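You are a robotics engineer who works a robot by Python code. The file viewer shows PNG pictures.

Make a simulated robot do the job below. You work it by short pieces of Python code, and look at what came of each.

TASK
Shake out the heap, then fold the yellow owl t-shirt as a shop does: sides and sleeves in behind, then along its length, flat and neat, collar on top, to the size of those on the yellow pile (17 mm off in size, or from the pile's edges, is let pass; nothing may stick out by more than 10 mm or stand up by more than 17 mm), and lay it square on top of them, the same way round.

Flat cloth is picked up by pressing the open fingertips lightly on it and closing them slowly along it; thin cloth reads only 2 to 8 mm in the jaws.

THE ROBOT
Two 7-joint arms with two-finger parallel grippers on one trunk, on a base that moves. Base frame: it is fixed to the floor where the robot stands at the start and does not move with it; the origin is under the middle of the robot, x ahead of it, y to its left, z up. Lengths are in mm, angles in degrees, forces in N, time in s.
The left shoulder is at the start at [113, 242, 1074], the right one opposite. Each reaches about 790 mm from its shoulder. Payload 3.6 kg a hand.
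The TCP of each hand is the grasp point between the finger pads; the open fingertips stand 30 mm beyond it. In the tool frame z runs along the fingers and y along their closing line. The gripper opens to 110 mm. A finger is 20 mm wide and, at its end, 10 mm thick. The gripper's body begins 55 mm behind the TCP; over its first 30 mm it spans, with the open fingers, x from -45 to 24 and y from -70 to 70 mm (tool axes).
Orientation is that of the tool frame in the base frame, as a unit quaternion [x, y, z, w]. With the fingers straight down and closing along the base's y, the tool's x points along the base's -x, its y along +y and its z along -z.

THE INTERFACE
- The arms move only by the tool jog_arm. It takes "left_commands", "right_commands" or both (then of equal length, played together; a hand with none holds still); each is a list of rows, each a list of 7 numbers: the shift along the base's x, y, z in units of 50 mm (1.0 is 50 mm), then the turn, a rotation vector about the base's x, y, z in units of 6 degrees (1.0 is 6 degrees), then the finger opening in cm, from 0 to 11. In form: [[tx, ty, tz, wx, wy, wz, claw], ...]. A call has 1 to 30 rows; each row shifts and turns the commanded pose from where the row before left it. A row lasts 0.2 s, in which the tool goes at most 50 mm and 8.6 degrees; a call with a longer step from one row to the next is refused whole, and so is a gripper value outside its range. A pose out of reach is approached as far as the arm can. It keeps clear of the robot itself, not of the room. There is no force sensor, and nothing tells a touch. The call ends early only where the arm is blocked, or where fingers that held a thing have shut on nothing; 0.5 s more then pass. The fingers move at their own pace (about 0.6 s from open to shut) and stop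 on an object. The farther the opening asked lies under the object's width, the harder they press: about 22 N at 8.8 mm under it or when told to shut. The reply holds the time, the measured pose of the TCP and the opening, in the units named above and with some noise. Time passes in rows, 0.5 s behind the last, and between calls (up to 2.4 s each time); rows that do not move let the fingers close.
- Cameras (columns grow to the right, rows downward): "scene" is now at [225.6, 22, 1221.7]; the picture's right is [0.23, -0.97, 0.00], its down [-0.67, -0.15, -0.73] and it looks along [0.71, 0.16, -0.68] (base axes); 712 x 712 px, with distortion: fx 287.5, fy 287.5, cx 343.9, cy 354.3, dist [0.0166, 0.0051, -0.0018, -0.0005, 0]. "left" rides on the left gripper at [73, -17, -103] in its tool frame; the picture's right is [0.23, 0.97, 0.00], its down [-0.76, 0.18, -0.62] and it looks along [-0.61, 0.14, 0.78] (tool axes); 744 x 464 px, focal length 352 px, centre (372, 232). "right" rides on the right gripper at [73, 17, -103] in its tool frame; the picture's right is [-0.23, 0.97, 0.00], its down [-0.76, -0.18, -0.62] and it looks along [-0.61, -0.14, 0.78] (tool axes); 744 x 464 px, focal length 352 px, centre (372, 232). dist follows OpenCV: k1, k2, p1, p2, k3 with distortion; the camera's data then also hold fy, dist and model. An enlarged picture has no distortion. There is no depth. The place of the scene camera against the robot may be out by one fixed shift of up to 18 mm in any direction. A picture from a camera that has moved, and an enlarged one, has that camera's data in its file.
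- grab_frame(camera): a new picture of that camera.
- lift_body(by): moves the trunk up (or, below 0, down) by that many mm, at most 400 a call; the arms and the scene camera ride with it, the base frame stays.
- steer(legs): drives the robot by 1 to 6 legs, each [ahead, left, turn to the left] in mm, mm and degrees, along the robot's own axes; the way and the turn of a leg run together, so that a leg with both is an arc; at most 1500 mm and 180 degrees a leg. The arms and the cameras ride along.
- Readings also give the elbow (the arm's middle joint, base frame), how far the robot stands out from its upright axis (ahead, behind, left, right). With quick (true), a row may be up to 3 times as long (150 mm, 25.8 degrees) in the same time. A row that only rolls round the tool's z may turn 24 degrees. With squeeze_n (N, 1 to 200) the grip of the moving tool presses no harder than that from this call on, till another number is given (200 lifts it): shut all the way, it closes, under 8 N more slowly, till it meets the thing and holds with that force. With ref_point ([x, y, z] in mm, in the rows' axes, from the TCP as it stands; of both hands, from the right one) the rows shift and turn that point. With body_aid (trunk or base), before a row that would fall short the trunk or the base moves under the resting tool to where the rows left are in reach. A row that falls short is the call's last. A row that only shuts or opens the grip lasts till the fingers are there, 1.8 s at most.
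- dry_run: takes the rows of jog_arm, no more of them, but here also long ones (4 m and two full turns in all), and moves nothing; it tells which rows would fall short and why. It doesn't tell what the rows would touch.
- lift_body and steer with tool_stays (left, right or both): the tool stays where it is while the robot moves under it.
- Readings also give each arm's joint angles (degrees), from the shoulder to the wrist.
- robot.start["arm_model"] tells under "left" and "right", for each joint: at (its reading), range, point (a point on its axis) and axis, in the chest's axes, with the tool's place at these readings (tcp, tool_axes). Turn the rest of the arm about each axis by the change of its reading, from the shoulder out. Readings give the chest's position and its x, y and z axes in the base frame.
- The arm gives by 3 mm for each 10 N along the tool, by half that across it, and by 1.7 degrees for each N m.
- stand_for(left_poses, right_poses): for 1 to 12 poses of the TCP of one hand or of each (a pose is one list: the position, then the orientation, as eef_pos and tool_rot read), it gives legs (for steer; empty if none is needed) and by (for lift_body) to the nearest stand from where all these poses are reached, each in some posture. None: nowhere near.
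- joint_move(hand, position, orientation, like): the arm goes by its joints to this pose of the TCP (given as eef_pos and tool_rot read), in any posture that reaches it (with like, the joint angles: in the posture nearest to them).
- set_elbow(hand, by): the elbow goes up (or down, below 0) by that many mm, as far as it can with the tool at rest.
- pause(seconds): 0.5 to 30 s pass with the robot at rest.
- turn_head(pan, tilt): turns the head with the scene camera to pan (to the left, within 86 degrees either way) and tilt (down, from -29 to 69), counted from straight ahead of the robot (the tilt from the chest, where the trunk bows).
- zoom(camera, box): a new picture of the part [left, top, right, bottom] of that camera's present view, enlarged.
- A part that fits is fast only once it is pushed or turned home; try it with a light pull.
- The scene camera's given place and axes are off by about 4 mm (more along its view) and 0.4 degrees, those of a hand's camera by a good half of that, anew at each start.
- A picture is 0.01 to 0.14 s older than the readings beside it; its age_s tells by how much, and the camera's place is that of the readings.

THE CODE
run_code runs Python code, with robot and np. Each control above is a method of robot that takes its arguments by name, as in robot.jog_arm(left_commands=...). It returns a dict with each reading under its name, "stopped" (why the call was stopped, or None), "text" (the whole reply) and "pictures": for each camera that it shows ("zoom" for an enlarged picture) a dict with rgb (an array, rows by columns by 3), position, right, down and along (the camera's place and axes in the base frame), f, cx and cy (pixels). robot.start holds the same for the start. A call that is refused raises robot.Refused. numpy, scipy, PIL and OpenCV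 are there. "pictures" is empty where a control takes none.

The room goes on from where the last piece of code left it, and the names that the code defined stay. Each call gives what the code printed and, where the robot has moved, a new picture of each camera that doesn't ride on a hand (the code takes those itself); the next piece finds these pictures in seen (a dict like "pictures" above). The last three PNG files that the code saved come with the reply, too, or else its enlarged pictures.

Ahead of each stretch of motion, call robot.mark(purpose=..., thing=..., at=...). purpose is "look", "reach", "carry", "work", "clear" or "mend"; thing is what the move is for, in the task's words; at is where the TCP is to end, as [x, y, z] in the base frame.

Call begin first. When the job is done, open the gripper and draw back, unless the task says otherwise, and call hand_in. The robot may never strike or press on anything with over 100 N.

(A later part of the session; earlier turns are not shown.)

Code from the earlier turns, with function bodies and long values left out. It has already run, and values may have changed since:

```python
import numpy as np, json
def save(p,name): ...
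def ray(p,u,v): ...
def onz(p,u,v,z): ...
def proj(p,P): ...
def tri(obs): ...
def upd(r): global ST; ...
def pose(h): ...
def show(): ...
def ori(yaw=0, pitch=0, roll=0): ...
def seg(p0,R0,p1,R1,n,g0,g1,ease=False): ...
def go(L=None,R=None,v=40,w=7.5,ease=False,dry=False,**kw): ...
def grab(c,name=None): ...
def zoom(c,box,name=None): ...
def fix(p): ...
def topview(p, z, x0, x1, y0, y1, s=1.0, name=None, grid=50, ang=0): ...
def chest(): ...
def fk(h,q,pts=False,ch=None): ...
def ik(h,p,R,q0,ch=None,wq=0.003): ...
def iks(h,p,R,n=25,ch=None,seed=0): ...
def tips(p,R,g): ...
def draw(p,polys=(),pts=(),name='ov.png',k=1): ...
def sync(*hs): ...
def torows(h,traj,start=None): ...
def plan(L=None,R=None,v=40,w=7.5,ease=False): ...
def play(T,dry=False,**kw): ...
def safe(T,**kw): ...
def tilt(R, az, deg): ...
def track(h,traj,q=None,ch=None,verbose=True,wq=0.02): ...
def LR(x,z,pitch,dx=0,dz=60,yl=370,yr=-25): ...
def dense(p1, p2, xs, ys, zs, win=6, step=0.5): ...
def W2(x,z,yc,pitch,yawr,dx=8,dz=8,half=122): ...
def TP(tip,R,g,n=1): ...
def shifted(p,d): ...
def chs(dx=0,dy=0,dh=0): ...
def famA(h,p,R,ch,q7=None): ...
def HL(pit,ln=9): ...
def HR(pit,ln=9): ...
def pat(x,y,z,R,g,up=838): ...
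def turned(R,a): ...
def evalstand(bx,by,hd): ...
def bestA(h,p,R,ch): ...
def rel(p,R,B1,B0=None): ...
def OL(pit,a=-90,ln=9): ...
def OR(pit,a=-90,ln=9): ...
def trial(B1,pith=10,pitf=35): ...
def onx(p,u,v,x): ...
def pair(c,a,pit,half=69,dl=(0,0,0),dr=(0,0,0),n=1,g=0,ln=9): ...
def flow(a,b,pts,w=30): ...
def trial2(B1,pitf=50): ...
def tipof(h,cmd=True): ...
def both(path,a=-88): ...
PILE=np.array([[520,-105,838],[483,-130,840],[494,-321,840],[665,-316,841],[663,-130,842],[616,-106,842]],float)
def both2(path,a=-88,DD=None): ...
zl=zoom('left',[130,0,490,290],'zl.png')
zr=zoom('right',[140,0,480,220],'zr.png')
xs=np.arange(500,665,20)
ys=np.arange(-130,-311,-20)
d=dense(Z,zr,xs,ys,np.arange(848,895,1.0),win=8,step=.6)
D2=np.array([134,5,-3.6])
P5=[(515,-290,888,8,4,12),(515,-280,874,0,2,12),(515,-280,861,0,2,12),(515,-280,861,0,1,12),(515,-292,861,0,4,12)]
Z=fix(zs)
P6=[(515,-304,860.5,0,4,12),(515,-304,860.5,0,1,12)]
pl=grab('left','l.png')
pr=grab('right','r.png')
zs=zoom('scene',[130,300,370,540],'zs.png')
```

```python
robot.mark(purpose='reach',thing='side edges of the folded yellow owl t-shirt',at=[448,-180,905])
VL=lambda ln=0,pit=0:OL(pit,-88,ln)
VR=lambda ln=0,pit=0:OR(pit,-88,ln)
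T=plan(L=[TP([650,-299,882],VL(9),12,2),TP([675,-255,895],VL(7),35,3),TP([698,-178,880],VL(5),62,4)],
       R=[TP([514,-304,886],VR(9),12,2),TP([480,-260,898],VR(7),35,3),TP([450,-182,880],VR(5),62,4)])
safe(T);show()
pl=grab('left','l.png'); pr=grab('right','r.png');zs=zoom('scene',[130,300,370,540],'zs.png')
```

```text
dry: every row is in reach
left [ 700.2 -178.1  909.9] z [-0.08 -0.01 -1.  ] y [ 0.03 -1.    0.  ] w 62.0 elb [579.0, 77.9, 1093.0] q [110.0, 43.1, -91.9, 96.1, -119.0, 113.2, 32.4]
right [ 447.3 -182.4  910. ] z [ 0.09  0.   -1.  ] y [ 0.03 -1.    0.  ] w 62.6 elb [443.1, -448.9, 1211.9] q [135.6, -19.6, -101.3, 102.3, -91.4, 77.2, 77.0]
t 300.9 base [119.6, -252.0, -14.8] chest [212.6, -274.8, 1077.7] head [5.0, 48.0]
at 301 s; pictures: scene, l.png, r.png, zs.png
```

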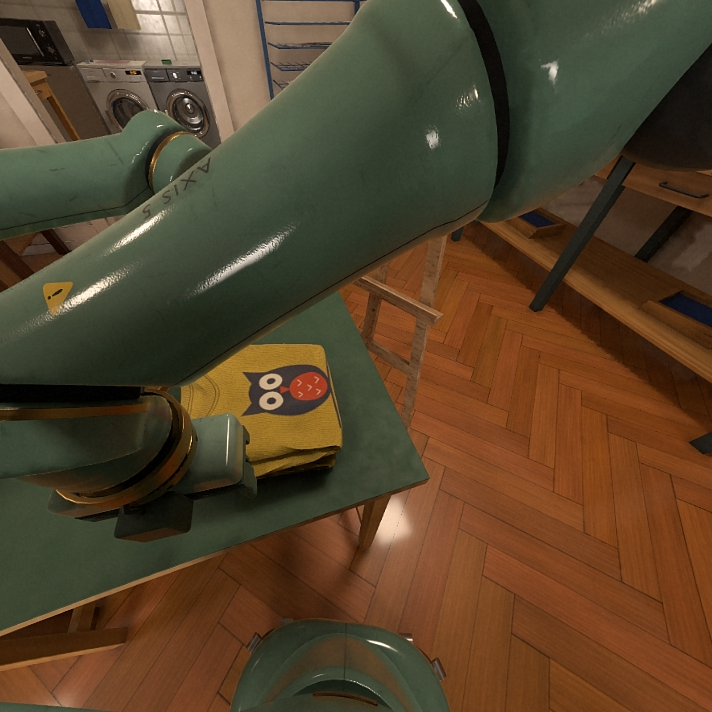

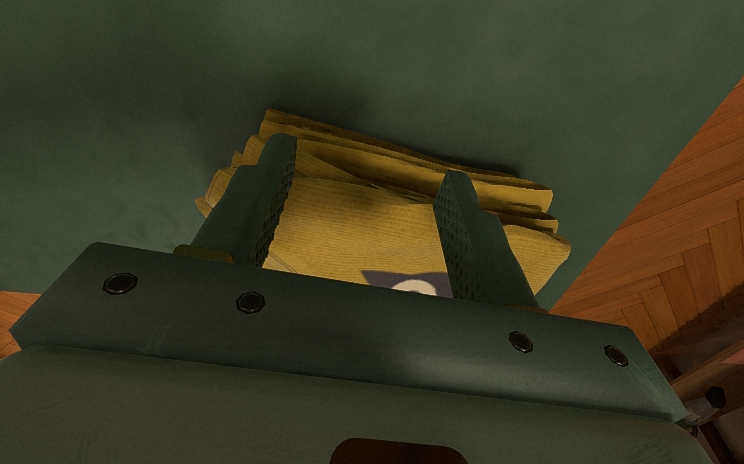

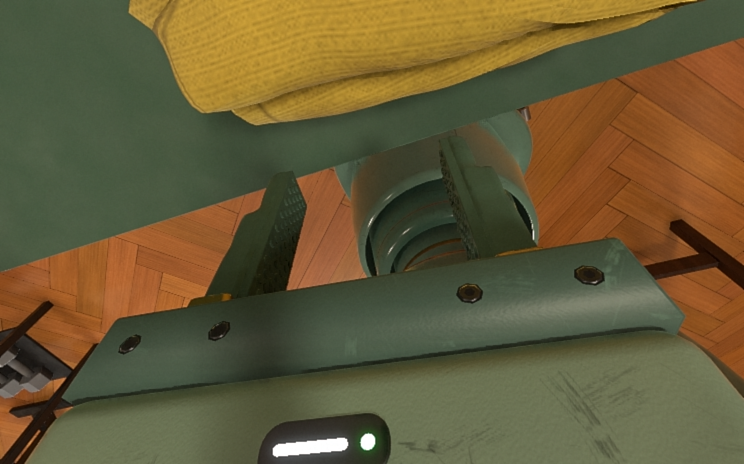

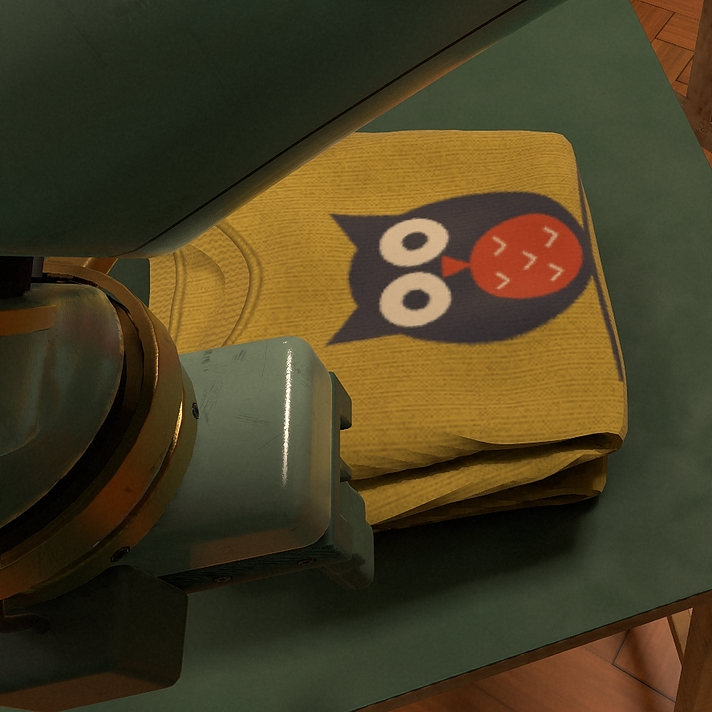

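```python
zl=zoom('left',[180,80,600,320],'zl.png');zr=zoom('right',[110,0,720,200],'zr.png')
print(pl['position'],pr['position'])
for z in (838,850,865): print('R',z,[onz(pr,u,v,z).round()[:2].tolist() for u,v in((258,125),(330,116),(420,92),(500,67),(600,36),(205,113),(300,89),(400,67),(480,47),(540,23),(130,12))])
draw(zl,polys=[PILE+[3,3,0],PILE+[3,3,30]],name='a.png')
```

```text
[ 781.5 -159.5 1007.3] [ 512.6 -197.2 1019.2]
R 838 [[471.0, -126.0], [468.0, -163.0], [471.0, -210.0], [475.0, -248.0], [480.0, -291.0], [482.0, -101.0], [484.0, -152.0], [484.0, -202.0], [485.0, -239.0], [490.0, -265.0], [529.0, -88.0]]
R 850 [[474.0, -130.0], [471.0, -166.0], [474.0, -209.0], [478.0, -244.0], [482.0, -285.0], [484.0, -108.0], [486.0, -155.0], [486.0, -202.0], [487.0, -236.0], [491.0, -260.0], [528.0, -96.0]]
R 865 [[477.0, -136.0], [475.0, -169.0], [477.0, -208.0], [481.0, -240.0], [484.0, -277.0], [487.0, -116.0], [488.0, -159.0], [488.0, -201.0], [489.0, -233.0], [493.0, -255.0], [527.0, -105.0]]
at 301 s; pictures: zl.png, zr.png, a.png
```

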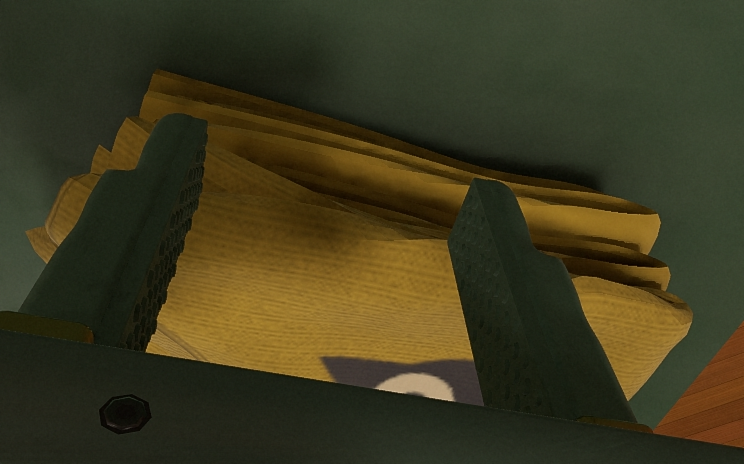

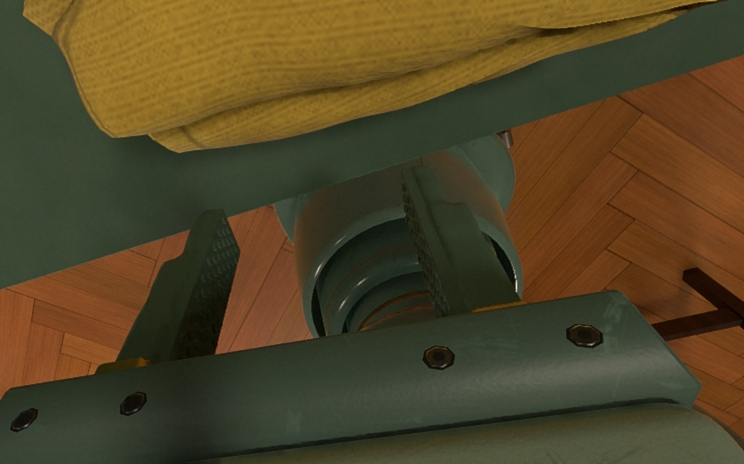

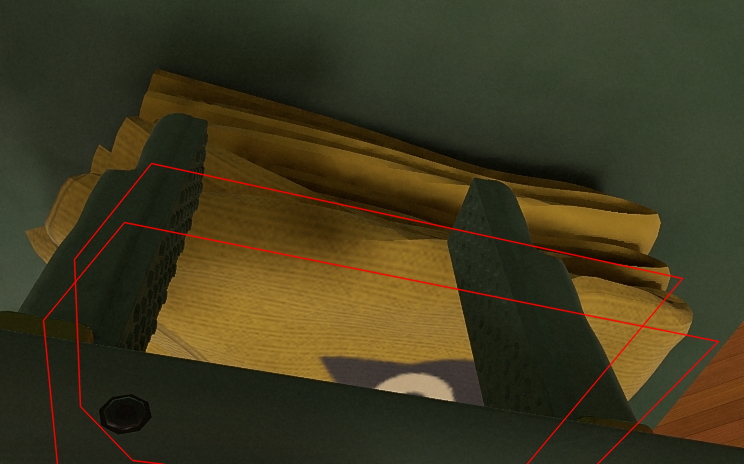

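```python
Z=fix(zs)
print('ear far',tri([(Z,328,213),(zl,320,357)]),'fold far',tri([(Z,567,137),(zl,690,312)]))
for z in (835,845,855): print('H',z,[onz(zl,u,v,z).round()[:2].tolist() for u,v in((130,118),(100,146),(210,145),(300,185),(400,222))])
for z in (860,870,880): print('C',z,[onz(zl,u,v,z).round()[:2].tolist() for u,v in((70,180),(27,231),(205,190),(330,205),(450,238),(580,277),(688,308))])
print('pile top',[onz(zl,u,v,838).round()[:2].tolist() for u,v in((668,268),(540,250),(440,222),(330,197))])
print('pile 2',[onz(zl,u,v,818).round()[:2].tolist() for u,v in((660,214),(400,160),(147,92))])
print('pile 1',[onz(zl,u,v,795).round()[:2].tolist() for u,v in((400,140),(158,70))])
for z in (865,875,885): print('Z',z,[onz(Z,u,v,z).round()[:2].tolist() for u,v in((360,131),(450,130),(560,133),(590,215),(626,400))])
```

```text
ear far (array([ 624. , -193.5,  869.9]), [1.4, 1.4]) fold far (array([ 665.9, -316.4,  856.3]), [4.3, 4.3])
H 835 [[676.0, -119.0], [663.0, -110.0], [673.0, -143.0], [666.0, -174.0], [660.0, -210.0]]
H 845 [[682.0, -121.0], [670.0, -113.0], [679.0, -144.0], [673.0, -173.0], [667.0, -207.0]]
H 855 [[688.0, -123.0], [677.0, -116.0], [685.0, -145.0], [679.0, -172.0], [674.0, -204.0]]
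C 860 [[667.0, -109.0], [644.0, -96.0], [674.0, -146.0], [678.0, -181.0], [676.0, -219.0], [673.0, -264.0], [670.0, -306.0]]
C 870 [[675.0, -112.0], [654.0, -100.0], [681.0, -147.0], [685.0, -180.0], [683.0, -215.0], [680.0, -257.0], [677.0, -296.0]]
C 880 [[682.0, -116.0], [663.0, -104.0], [688.0, -148.0], [692.0, -178.0], [690.0, -211.0], [687.0, -250.0], [685.0, -286.0]]
pile top [[669.0, -308.0], [664.0, -260.0], [666.0, -222.0], [666.0, -184.0]]
pile 2 [[678.0, -307.0], [674.0, -207.0], [676.0, -120.0]]
pile 1 [[669.0, -209.0], [673.0, -118.0]]
Z 865 [[685.0, -207.0], [677.0, -256.0], [665.0, -316.0], [605.0, -325.0], [502.0, -326.0]]
Z 875 [[675.0, -210.0], [667.0, -257.0], [655.0, -316.0], [597.0, -324.0], [497.0, -325.0]]
Z 885 [[664.0, -212.0], [657.0, -259.0], [646.0, -315.0], [589.0, -323.0], [493.0, -325.0]]
at 301 s; pictures: none, as the robot has not moved
```

```python
robot.mark(purpose='work',thing='side edges of the folded yellow owl t-shirt: ease them in flush with the pile',at=[477,-182,876])
T=plan(L=[TP([702,-178,832],VL(5),62,3),TP([686,-178,835],VL(5),62,3),TP([680,-178,843],VL(5),62,2),TP([672,-178,843],VL(5),62,3),TP([672,-178,843],VL(5),62,1)],
       R=[TP([451,-182,829],VR(5),62,3),TP([467,-182,837],VR(5),62,3),TP([472,-182,846],VR(5),62,2),TP([480,-182,846],VR(5),62,3),TP([480,-182,846],VR(5),62,1)])
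safe(T);show()
pl=grab('left','l.png'); pr=grab('right','r.png');zs=zoom('scene',[130,300,370,540],'zs.png')
```

```text
dry: every row is in reach
left [ 674.2 -178.3  873.1] z [-0.09 -0.01 -1.  ] y [ 0.03 -1.    0.  ] w 62.0 elb [575.0, 88.2, 1071.0] q [104.9, 45.2, -91.5, 102.8, -120.8, 109.1, 39.0]
right [ 476.8 -182.5  875.7] z [ 0.09  0.   -1.  ] y [ 0.03 -1.    0.  ] w 62.3 elb [453.0, -444.9, 1188.0] q [131.1, -21.1, -107.0, 97.3, -93.0, 74.2, 74.2]
t 304.4 base [119.6, -252.1, -14.8] chest [212.5, -274.8, 1077.8] head [5.0, 48.0]
at 304 s; pictures: scene, l.png, r.png, zs.png
```

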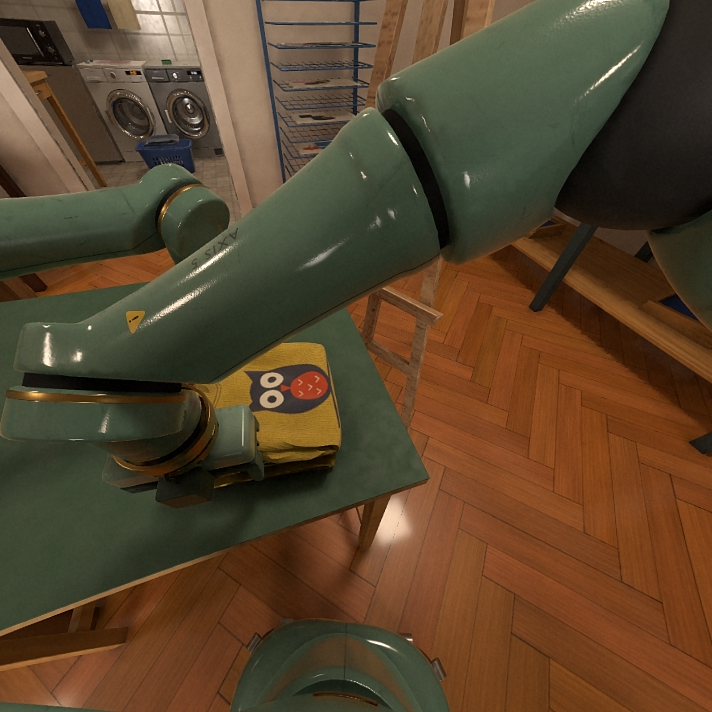

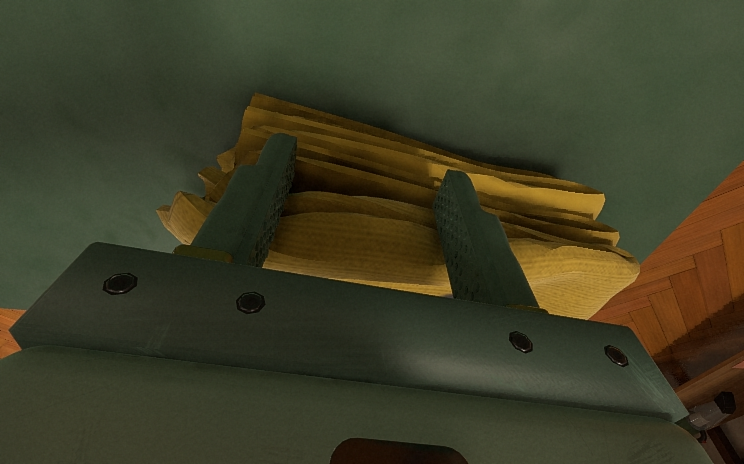

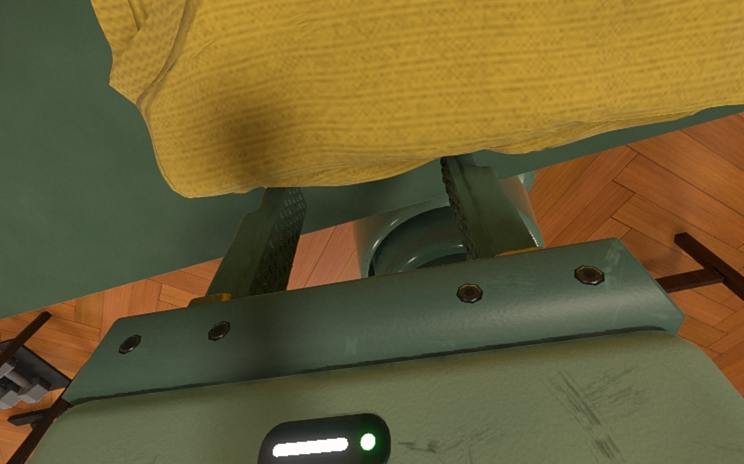

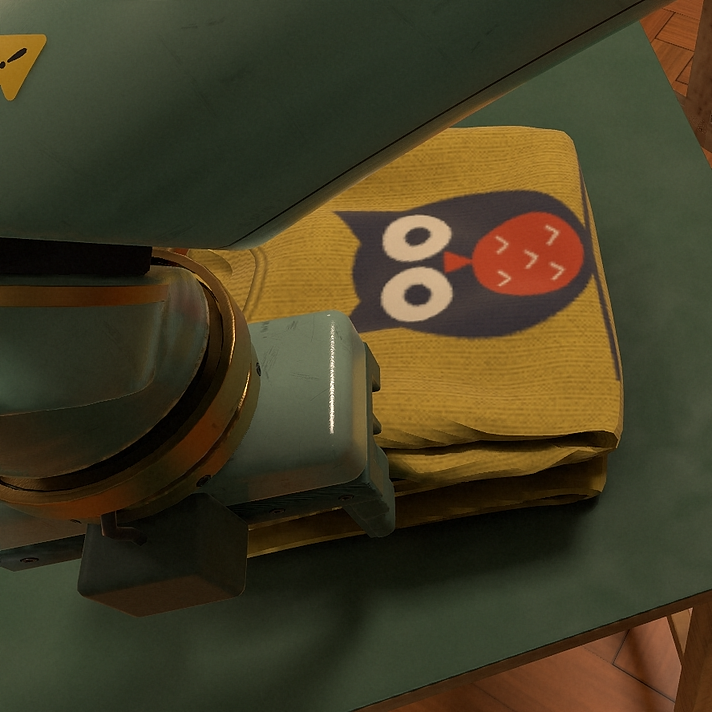

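```python
zl=zoom('left',[140,80,660,330],'zl.png');zr=zoom('right',[90,0,744,260],'zr.png');zs2=zoom('scene',[200,410,360,510],'zs2.png')
```

```text
at 304 s; pictures: zl.png, zr.png, zs2.png
```

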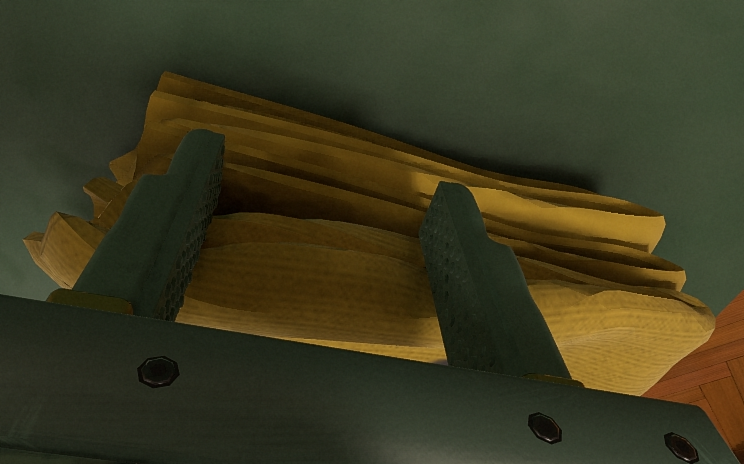

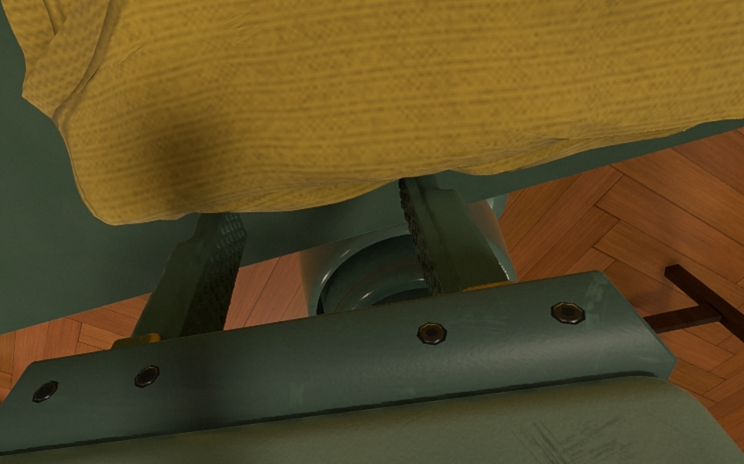

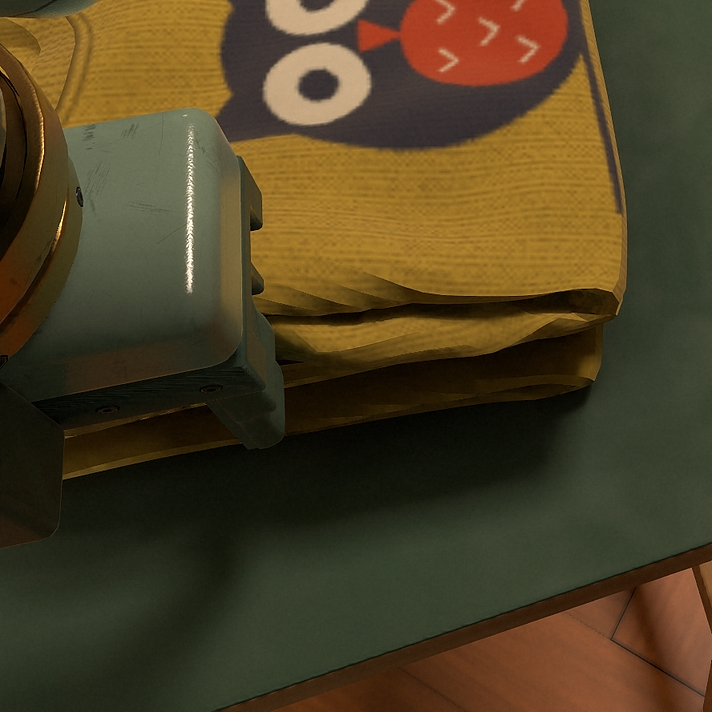

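```python
def GR(az,pit): return turned(HR(pit,0),az)
def GL(az,pit): return turned(HL(pit,0),az)
def GL2(az,pit): return turned(HL(-pit,0),az+180)
def pq(tip,R): return [*(np.array(tip)-30*R.as_matrix()[:,2]).round(1).tolist(),*R.as_quat().round(4).tolist()]
for az in (0,20,40):
  for pit in (50,62):
    R=GR(az,pit);r=robot.stand_for(right_poses=[pq([465,-150,870],R),pq([515,-150,870],R),pq([465,-235,870],R),pq([515,-235,870],R)]);print('R',az,pit,r['text'][:150])
for f in (GL,GL2):
 for az in (-180,-150,-130):
  for pit in (50,62):
    R=f(az,pit);r=robot.stand_for(left_poses=[pq([700,-150,870],R),pq([645,-150,870],R),pq([700,-215,870],R),pq([645,-215,870],R)]);print(f.__name__,az,pit,r['text'][:150])
```

```text
R 0 50 legs: [[-150.0, 0.0, 0.0]]
by: 0.0
R 0 62 legs: [[-150.0, 0.0, 0.0]]
by: 0.0
R 20 50 legs: [[-75.0, -75.0, 0.0]]
by: 0.0
R 20 62 legs: [[-150.0, 0.0, 0.0]]
by: 0.0
R 40 50 legs: [[-75.0, 0.0, 0.0]]
by: 0.0
R 40 62 legs: []
by: 200.0
GL -180 50 legs: [[75.0, -75.0, 0.0]]
by: -100.0
GL -180 62 legs: [[75.0, -75.0, 0.0], [0.0, 0.0, -15.0]]
by: -100.0
GL -150 50 legs: [[75.0, 75.0, 0.0]]
by: 0.0
GL -150 62 legs: [[75.0, 0.0, 0.0], [0.0, 0.0, -15.0]]
by: 0.0
GL -130 50 legs: []
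by: -100.0
GL -130 62 legs: [[75.0, 0.0, 0.0]]
by: 0.0
GL2 -180 50 legs: [[75.0, -75.0, 0.0]]
by: -100.0
GL2 -180 62 legs: [[75.0, -75.0, 0.0], [0.0, 0.0, -15.0]]
by: -100.0
GL2 -150 50 legs: [[75.0, 75.0, 0.0]]
by: 0.0
GL2 -150 62 legs: [[75.0, 0.0, 0.0], [0.0, 0.0, -15.0]]
by: 0.0
GL2 -130 50 legs: []
by: -100.0
GL2 -130 62 legs: [[75.0, 0.0, 0.0]]
by: 0.0
at 304 s; pictures: scene
```

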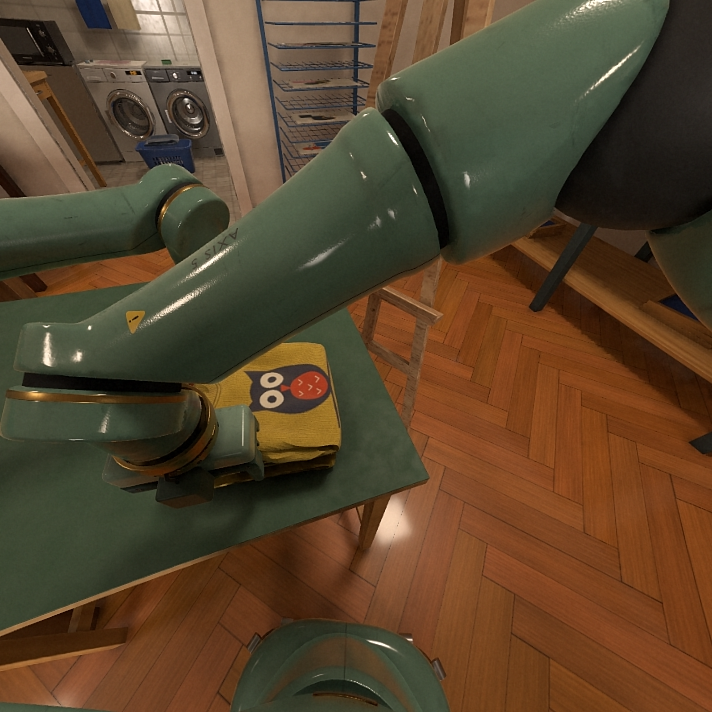

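```python
robot.mark(purpose='clear',thing='side edges of the folded yellow owl t-shirt',at=[447,-182,905])
T=plan(L=[TP([680,-178,843],VL(5),62,2),TP([698,-178,843],VL(5),62,3),TP([703,-178,880],VL(5),62,2)],
       R=[TP([472,-182,846],VR(5),62,2),TP([454,-182,846],VR(5),62,3),TP([450,-182,882],VR(5),62,2)])
safe(T);show()
pl=grab('left','l.png'); pr=grab('right','r.png');zl=zoom('left',[180,80,600,320],'zl.png');zr=zoom('right',[110,0,720,200],'zr.png')
```

```text
dry: every row is in reach
left [ 705.9 -177.7  909.8] z [-0.09 -0.01 -1.  ] y [ 0.03 -1.    0.  ] w 62.0 elb [580.0, 75.1, 1092.9] q [110.1, 42.7, -92.1, 94.5, -118.9, 113.3, 31.2]
right [ 447.1 -182.6  911.4] z [ 0.09  0.   -1.  ] y [ 0.03 -1.    0.  ] w 62.6 elb [443.0, -450.0, 1213.1] q [135.7, -19.4, -101.1, 102.4, -91.3, 77.4, 76.9]
t 306.3 base [119.6, -252.1, -14.8] chest [212.7, -274.7, 1077.7] head [5.0, 48.0]
at 306 s; pictures: scene, r.png, zl.png, zr.png
```

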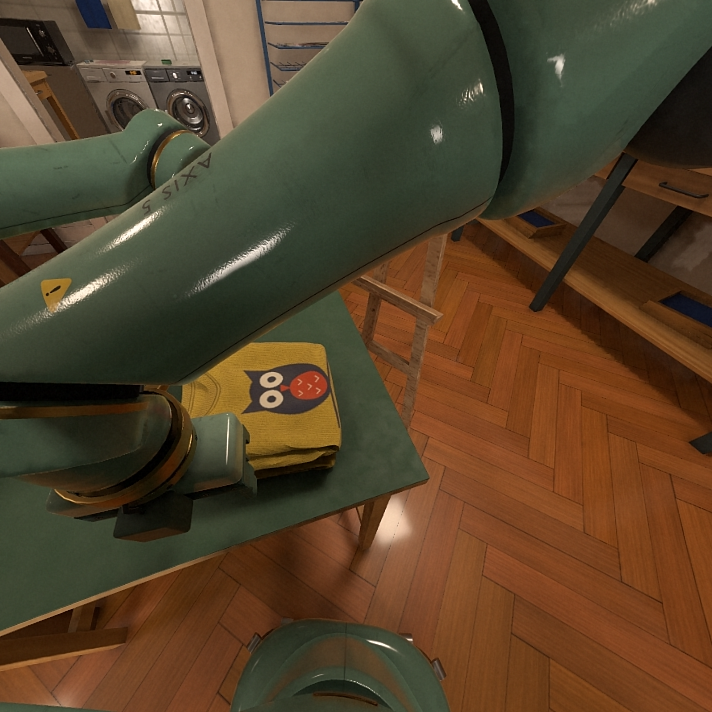

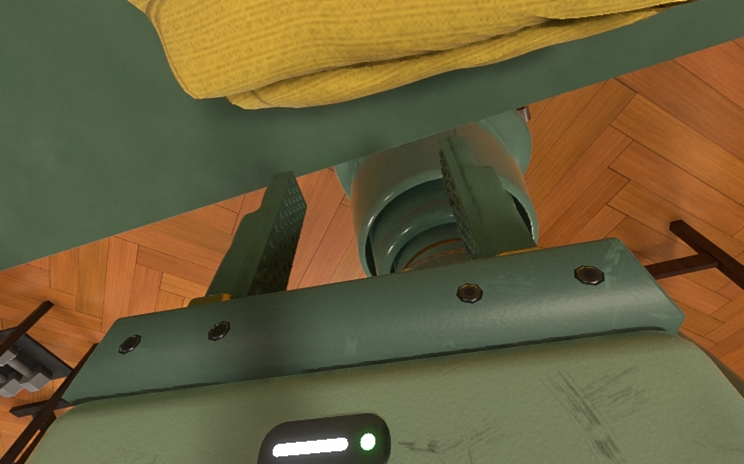

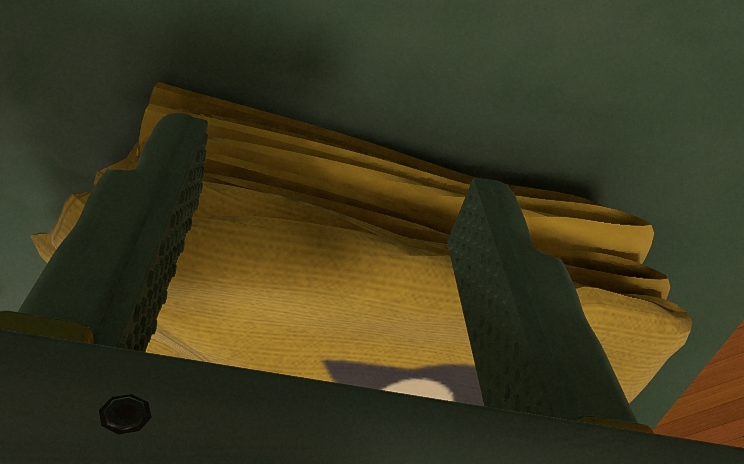

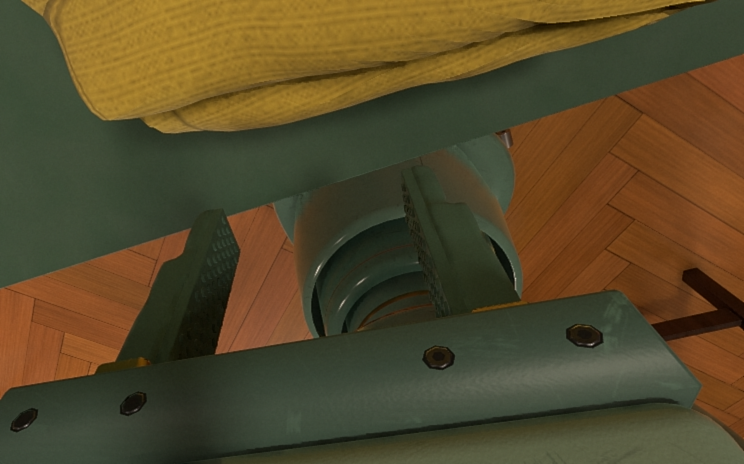

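```python
for z in (845,855): print('R H',z,[onz(pr,u,v,z).round()[:2].tolist() for u,v in((228,101),(245,109),(320,107),(370,97),(420,79),(500,61),(600,36),(655,15))])
for z in (865,875): print('R C',z,[onz(pr,u,v,z).round()[:2].tolist() for u,v in((197,99),(300,76),(400,57),(480,36),(545,19),(132,6))])
for z in (845,855): print('L H',z,[onz(zl,u,v,z).round()[:2].tolist() for u,v in((100,172),(205,186),(270,193),(330,209),(430,248))])
for z in (860,870,880): print('L C',z,[onz(zl,u,v,z).round()[:2].tolist() for u,v in((75,195),(32,234),(200,218),(300,221),(360,232),(450,256),(580,287),(688,312))])
print('pile top',[onz(zl,u,v,838).round()[:2].tolist() for u,v in((668,281),(550,255),(440,226),(330,197),(210,166))])
print('pile 2',[onz(zl,u,v,818).round()[:2].tolist() for u,v in((653,226),(400,170),(147,103))])
ps=grab('scene');zs=zoom('scene',[130,300,370,540],'zs.png');Z=fix(zs)
for z in (865,875,885): print('Z',z,[onz(Z,u,v,z).round()[:2].tolist() for u,v in((365,126),(450,127),(560,133))])
```

```text
R H 845 [[486.0, -118.0], [481.0, -125.0], [475.0, -161.0], [475.0, -186.0], [478.0, -210.0], [479.0, -246.0], [481.0, -289.0], [484.0, -310.0]]
R H 855 [[488.0, -123.0], [483.0, -129.0], [477.0, -163.0], [477.0, -187.0], [480.0, -210.0], [481.0, -244.0], [482.0, -284.0], [486.0, -304.0]]
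R C 865 [[492.0, -114.0], [493.0, -161.0], [492.0, -202.0], [493.0, -233.0], [494.0, -257.0], [528.0, -106.0]]
R C 875 [[494.0, -120.0], [494.0, -163.0], [493.0, -202.0], [494.0, -231.0], [495.0, -254.0], [527.0, -112.0]]
L H 845 [[666.0, -112.0], [670.0, -144.0], [673.0, -164.0], [672.0, -183.0], [665.0, -220.0]]
L H 855 [[674.0, -115.0], [677.0, -145.0], [680.0, -163.0], [679.0, -182.0], [673.0, -216.0]]
L C 860 [[668.0, -109.0], [649.0, -96.0], [669.0, -145.0], [676.0, -174.0], [677.0, -192.0], [675.0, -221.0], [674.0, -266.0], [674.0, -306.0]]
L C 870 [[676.0, -113.0], [659.0, -101.0], [677.0, -146.0], [684.0, -173.0], [684.0, -189.0], [683.0, -217.0], [682.0, -258.0], [682.0, -296.0]]
L C 880 [[684.0, -116.0], [668.0, -105.0], [685.0, -147.0], [691.0, -172.0], [692.0, -187.0], [691.0, -212.0], [690.0, -251.0], [689.0, -286.0]]
pile top [[669.0, -311.0], [668.0, -264.0], [670.0, -222.0], [671.0, -183.0], [673.0, -144.0]]
pile 2 [[678.0, -307.0], [676.0, -207.0], [678.0, -119.0]]
Z 865 [[688.0, -209.0], [680.0, -256.0], [665.0, -316.0]]
Z 875 [[678.0, -212.0], [670.0, -257.0], [655.0, -315.0]]
Z 885 [[668.0, -215.0], [659.0, -259.0], [646.0, -315.0]]
at 306 s; pictures: zs.png
```

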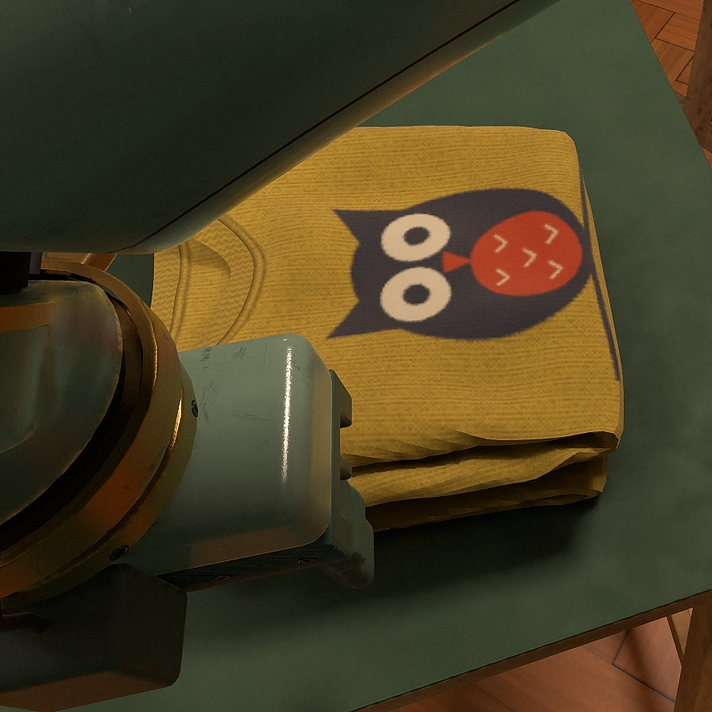

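```python
def side_plan(lnR=22):
    R1=VR(lnR);c=10*np.cos(np.radians(lnR));s=10*np.sin(np.radians(lnR));zc=843.5+s
    Rw=[TP([452,-207,zc+6],R1,75,4),TP([460,-207,zc-3],R1,75,2),TP([480,-207,zc],R1,75,3),TP([505-c,-207,zc],R1,75,4),TP([505-c,-207,zc],R1,75,1)]
    Lw=[TP([703,-200,862],VL(0),55,4),TP([697,-200,853],VL(0),55,2),TP([694,-200,853],VL(0),55,3),None,None]
    return Lw,Rw
for ln in (25,18,12):
    Lw,Rw=side_plan(ln);play(plan(L=Lw,R=Rw),dry=True)
```

```text
dry: right hand would fall short: row 4 (row 4: the arm would meet the robot's body; short by 10.0 mm and 5.0 degrees; another posture of the arm reaches the last pose; with body_aid the robot looks for a place from which the rows are in reach)
dry: every row is in reach
dry: every row is in reach
at 306 s; pictures: scene
```

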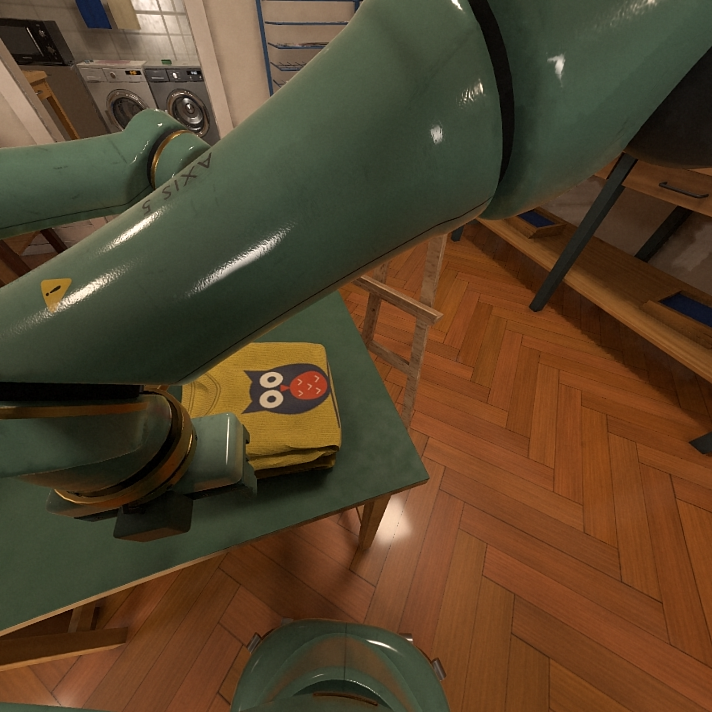

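```python
robot.mark(purpose='work',thing='near side fold of the yellow owl t-shirt: ease it in',at=[486,-207,876])
R1=VR(18)
Rw=[TP([452,-207,852],R1,75,4),TP([460,-207,843],R1,75,2),TP([476,-207,847.5],R1,75,3),TP([495,-207,847.5],R1,75,5),TP([495,-207,847.5],R1,75,1)]
Lw=[TP([703,-200,862],VL(0),55,4),TP([697,-200,853],VL(0),55,2),TP([693,-200,853],VL(0),55,3),None,None]
safe(plan(L=Lw,R=Rw));show()
pl=grab('left','l.png'); pr=grab('right','r.png');zs=zoom('scene',[130,300,370,540],'zs.png')
```

```text
dry: every row is in reach
left [ 692.6 -200.8  882.7] z [-0. -0. -1.] y [ 0.03 -1.    0.  ] w 54.9 elb [583.9, 67.9, 1076.9] q [106.4, 41.3, -91.4, 100.4, -123.9, 108.3, 40.9]
right [ 485.5 -208.7  877. ] z [ 0.31  0.02 -0.95] y [ 0.03 -1.   -0.01] w 74.7 elb [439.0, -451.2, 1219.9] q [138.2, -19.2, -109.8, 108.9, -104.7, 67.3, 91.4]
t 310.2 base [119.6, -252.1, -14.8] chest [212.7, -275.2, 1077.2] head [5.0, 48.0]
at 310 s; pictures: scene, l.png, r.png, zs.png
```

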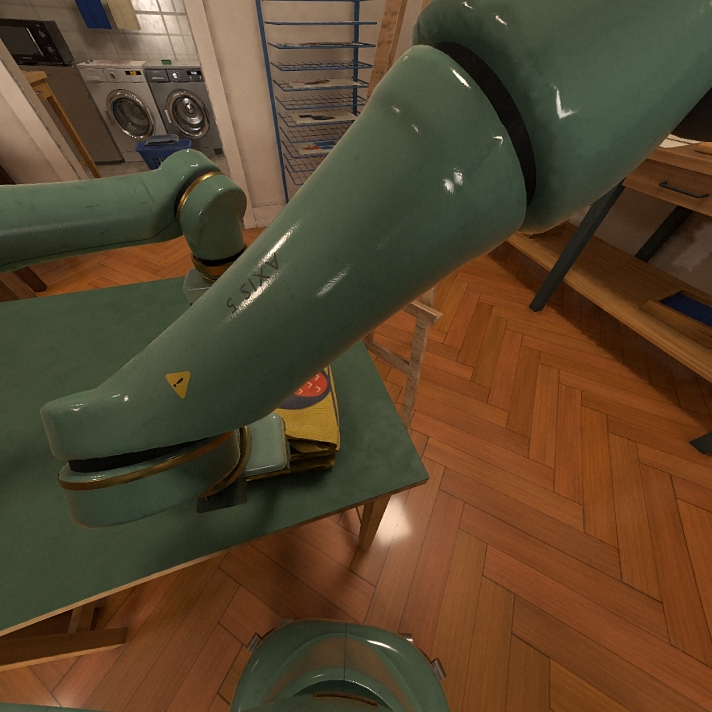

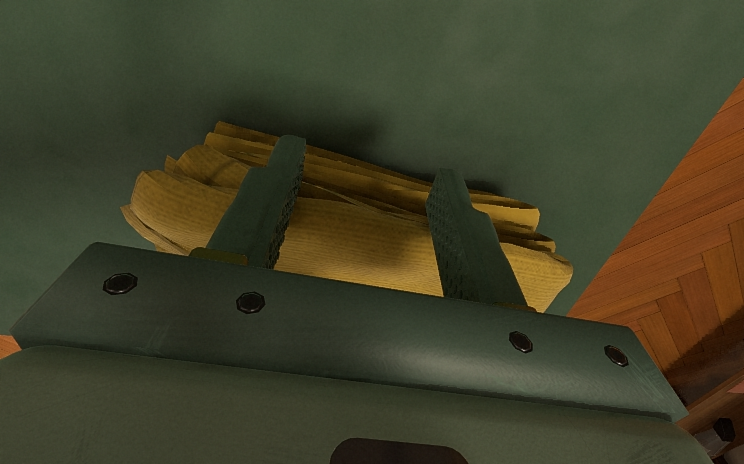

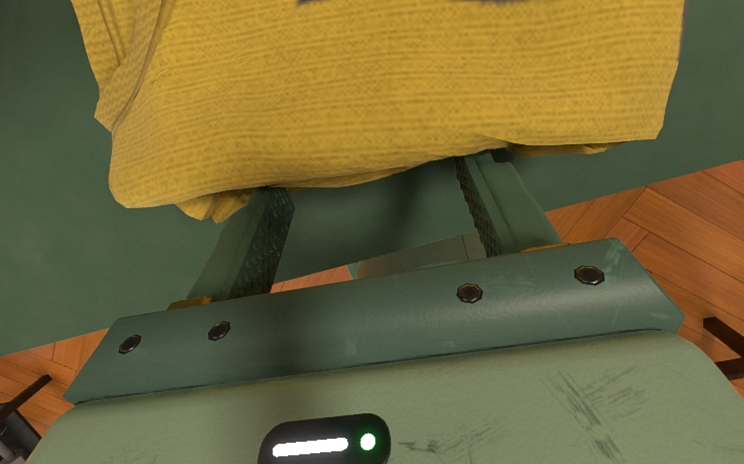

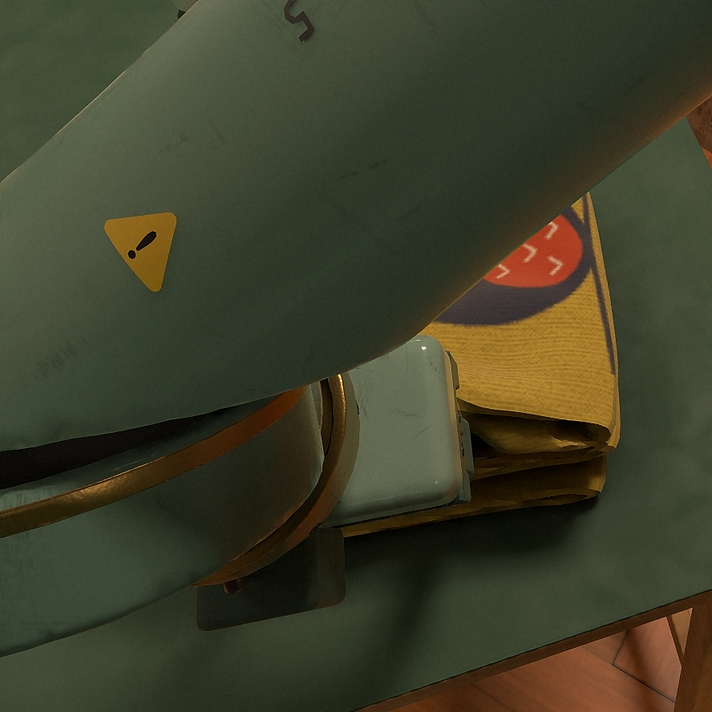

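```python
robot.mark(purpose='work',thing='far side fold of the yellow owl t-shirt: ease it in',at=[662,-190,874])
Rw=[TP([488,-207,847.5],R1,75,2),TP([481,-207,847.5],R1,75,2),None,None]
Lw=[TP([697,-190,844],VL(0),62,2),TP([688,-190,843],VL(0),62,2),TP([662,-190,843],VL(0),62,6),TP([662,-190,843],VL(0),62,1)]
safe(plan(L=Lw,R=Rw));show()
pl=grab('left','l.png'); pr=grab('right','r.png')
```

```text
dry: every row is in reach
left [ 661.6 -190.2  872.8] z [-0. -0. -1.] y [ 0.03 -1.    0.  ] w 61.7 elb [574.8, 87.0, 1070.0] q [104.7, 45.0, -91.0, 108.9, -125.1, 107.7, 46.0]
right [ 471.6 -208.3  876.3] z [ 0.31  0.01 -0.95] y [ 0.03 -1.   -0.  ] w 74.7 elb [436.9, -448.1, 1222.2] q [138.9, -19.8, -108.9, 110.9, -105.3, 68.0, 94.0]
t 312.7 base [119.6, -252.1, -14.8] chest [212.9, -274.8, 1077.2] head [5.0, 48.0]
at 313 s; pictures: scene, l.png, r.png
```

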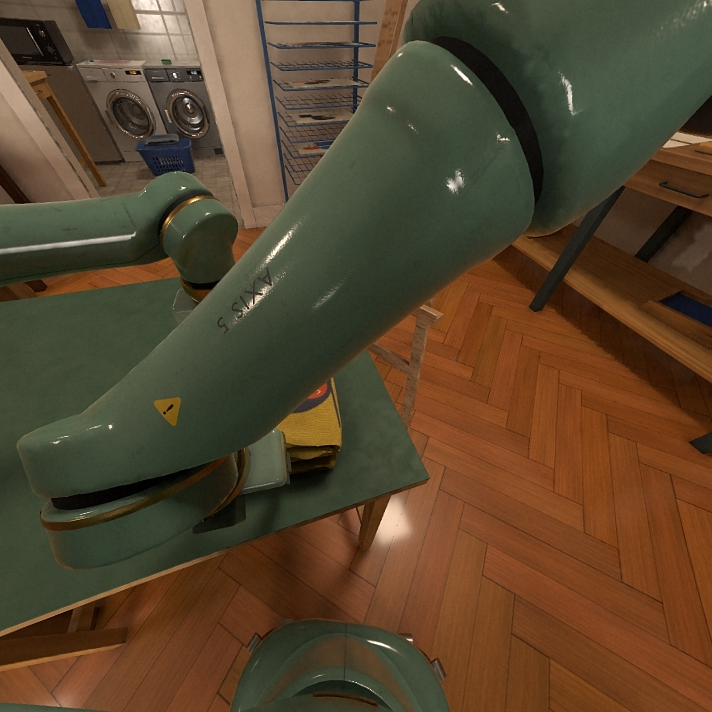

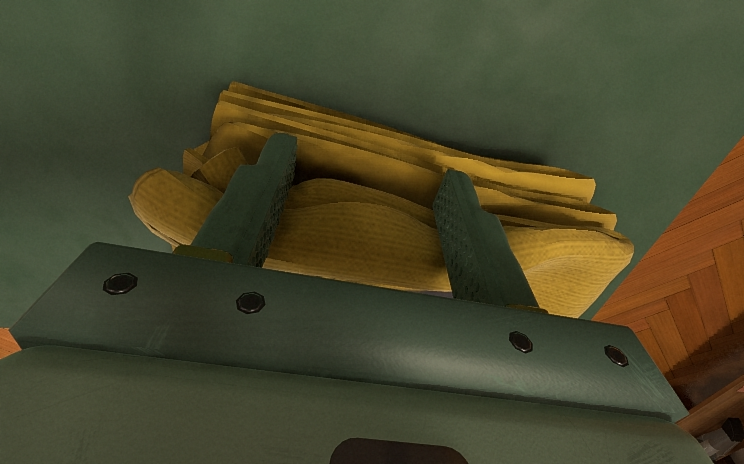

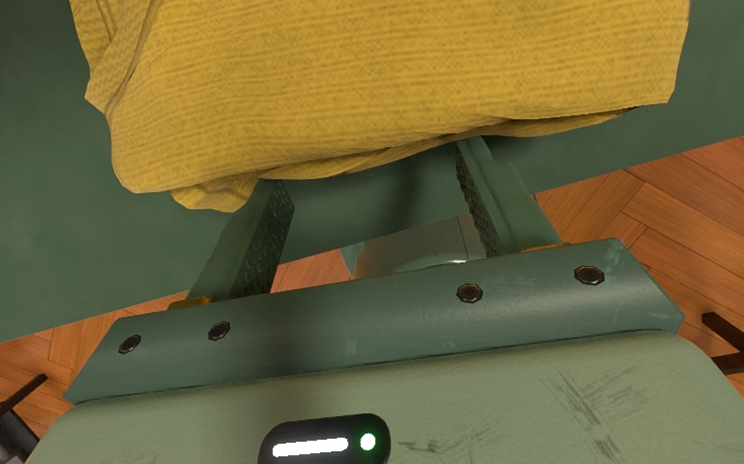

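```python
robot.mark(purpose='clear',thing='side edges of the folded yellow owl t-shirt',at=[480,-370,915])
Rw=[TP([472,-207,847.5],R1,75,2),TP([456,-207,849],R1,75,3),TP([455,-240,885],VR(14,8),65,3),TP([490,-350,900],VR(9,35),50,5)]
Lw=[TP([675,-190,843],VL(0),62,2),TP([695,-190,843],VL(0),62,3),TP([700,-190,875],VL(0),62,3),TP([690,-195,905],VL(0),62,5)]
safe(plan(L=Lw,R=Rw));show()
pl=grab('left','l.png'); pr=grab('right','r.png');zs=zoom('scene',[130,300,370,540],'zs.png')
```

```text
dry: every row is in reach
left [ 690.6 -195.   935. ] z [-0. -0. -1.] y [ 0.03 -1.    0.  ] w 62.0 elb [580.1, 72.9, 1104.0] q [113.1, 42.1, -90.4, 100.8, -121.2, 114.5, 37.5]
right [ 485.5 -368.5  924.6] z [ 0.14  0.57 -0.81] y [ 0.03 -0.82 -0.57] w 50.5 elb [368.9, -741.0, 1155.1] q [126.4, 37.9, -110.1, 133.8, -95.1, 43.9, 67.5]
t 315.9 base [119.6, -252.0, -14.8] chest [213.6, -275.2, 1075.3] head [5.0, 48.0]
at 316 s; pictures: scene, l.png, r.png, zs.png
```

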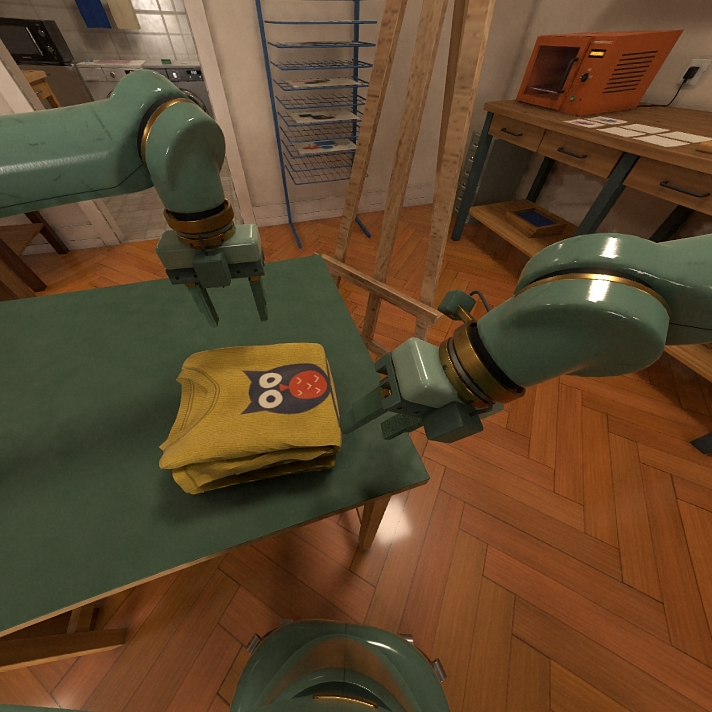

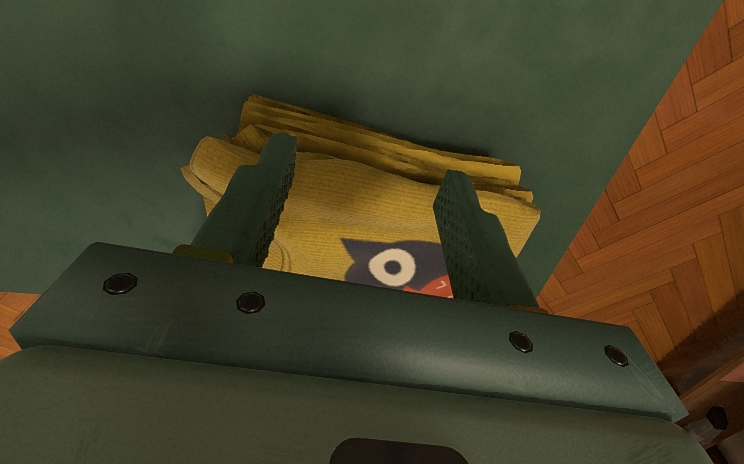

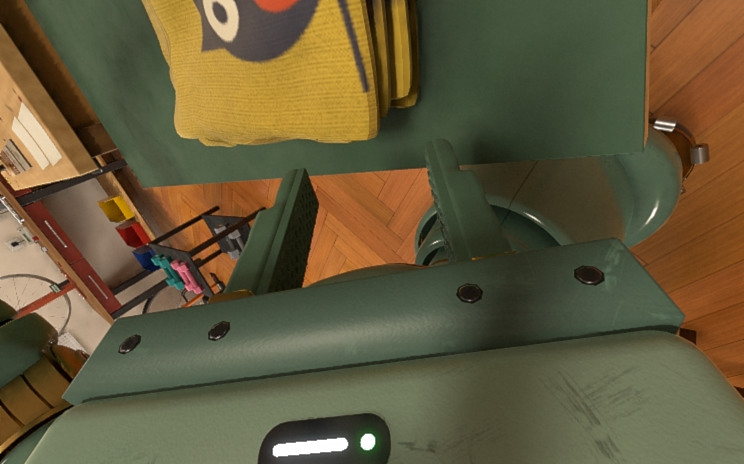

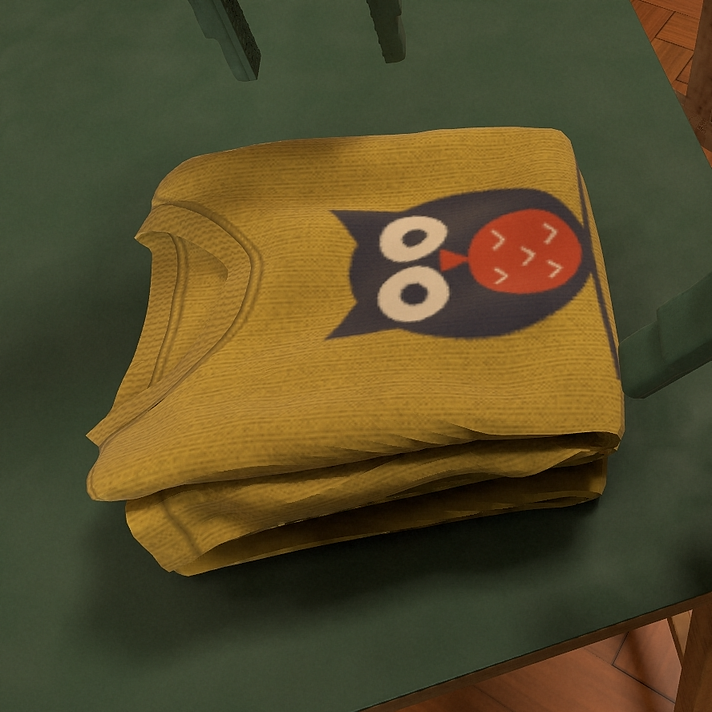

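```python
Z=fix(zs);zsE=zs
zl=zoom('left',[160,75,560,315],'zl.png');zr=zoom('right',[130,0,440,190],'zr.png')
draw(Z,polys=[PILE,PILE+[0,0,30]],name='ov.png')
```

```text
at 316 s; pictures: zl.png, zr.png, ov.png
```

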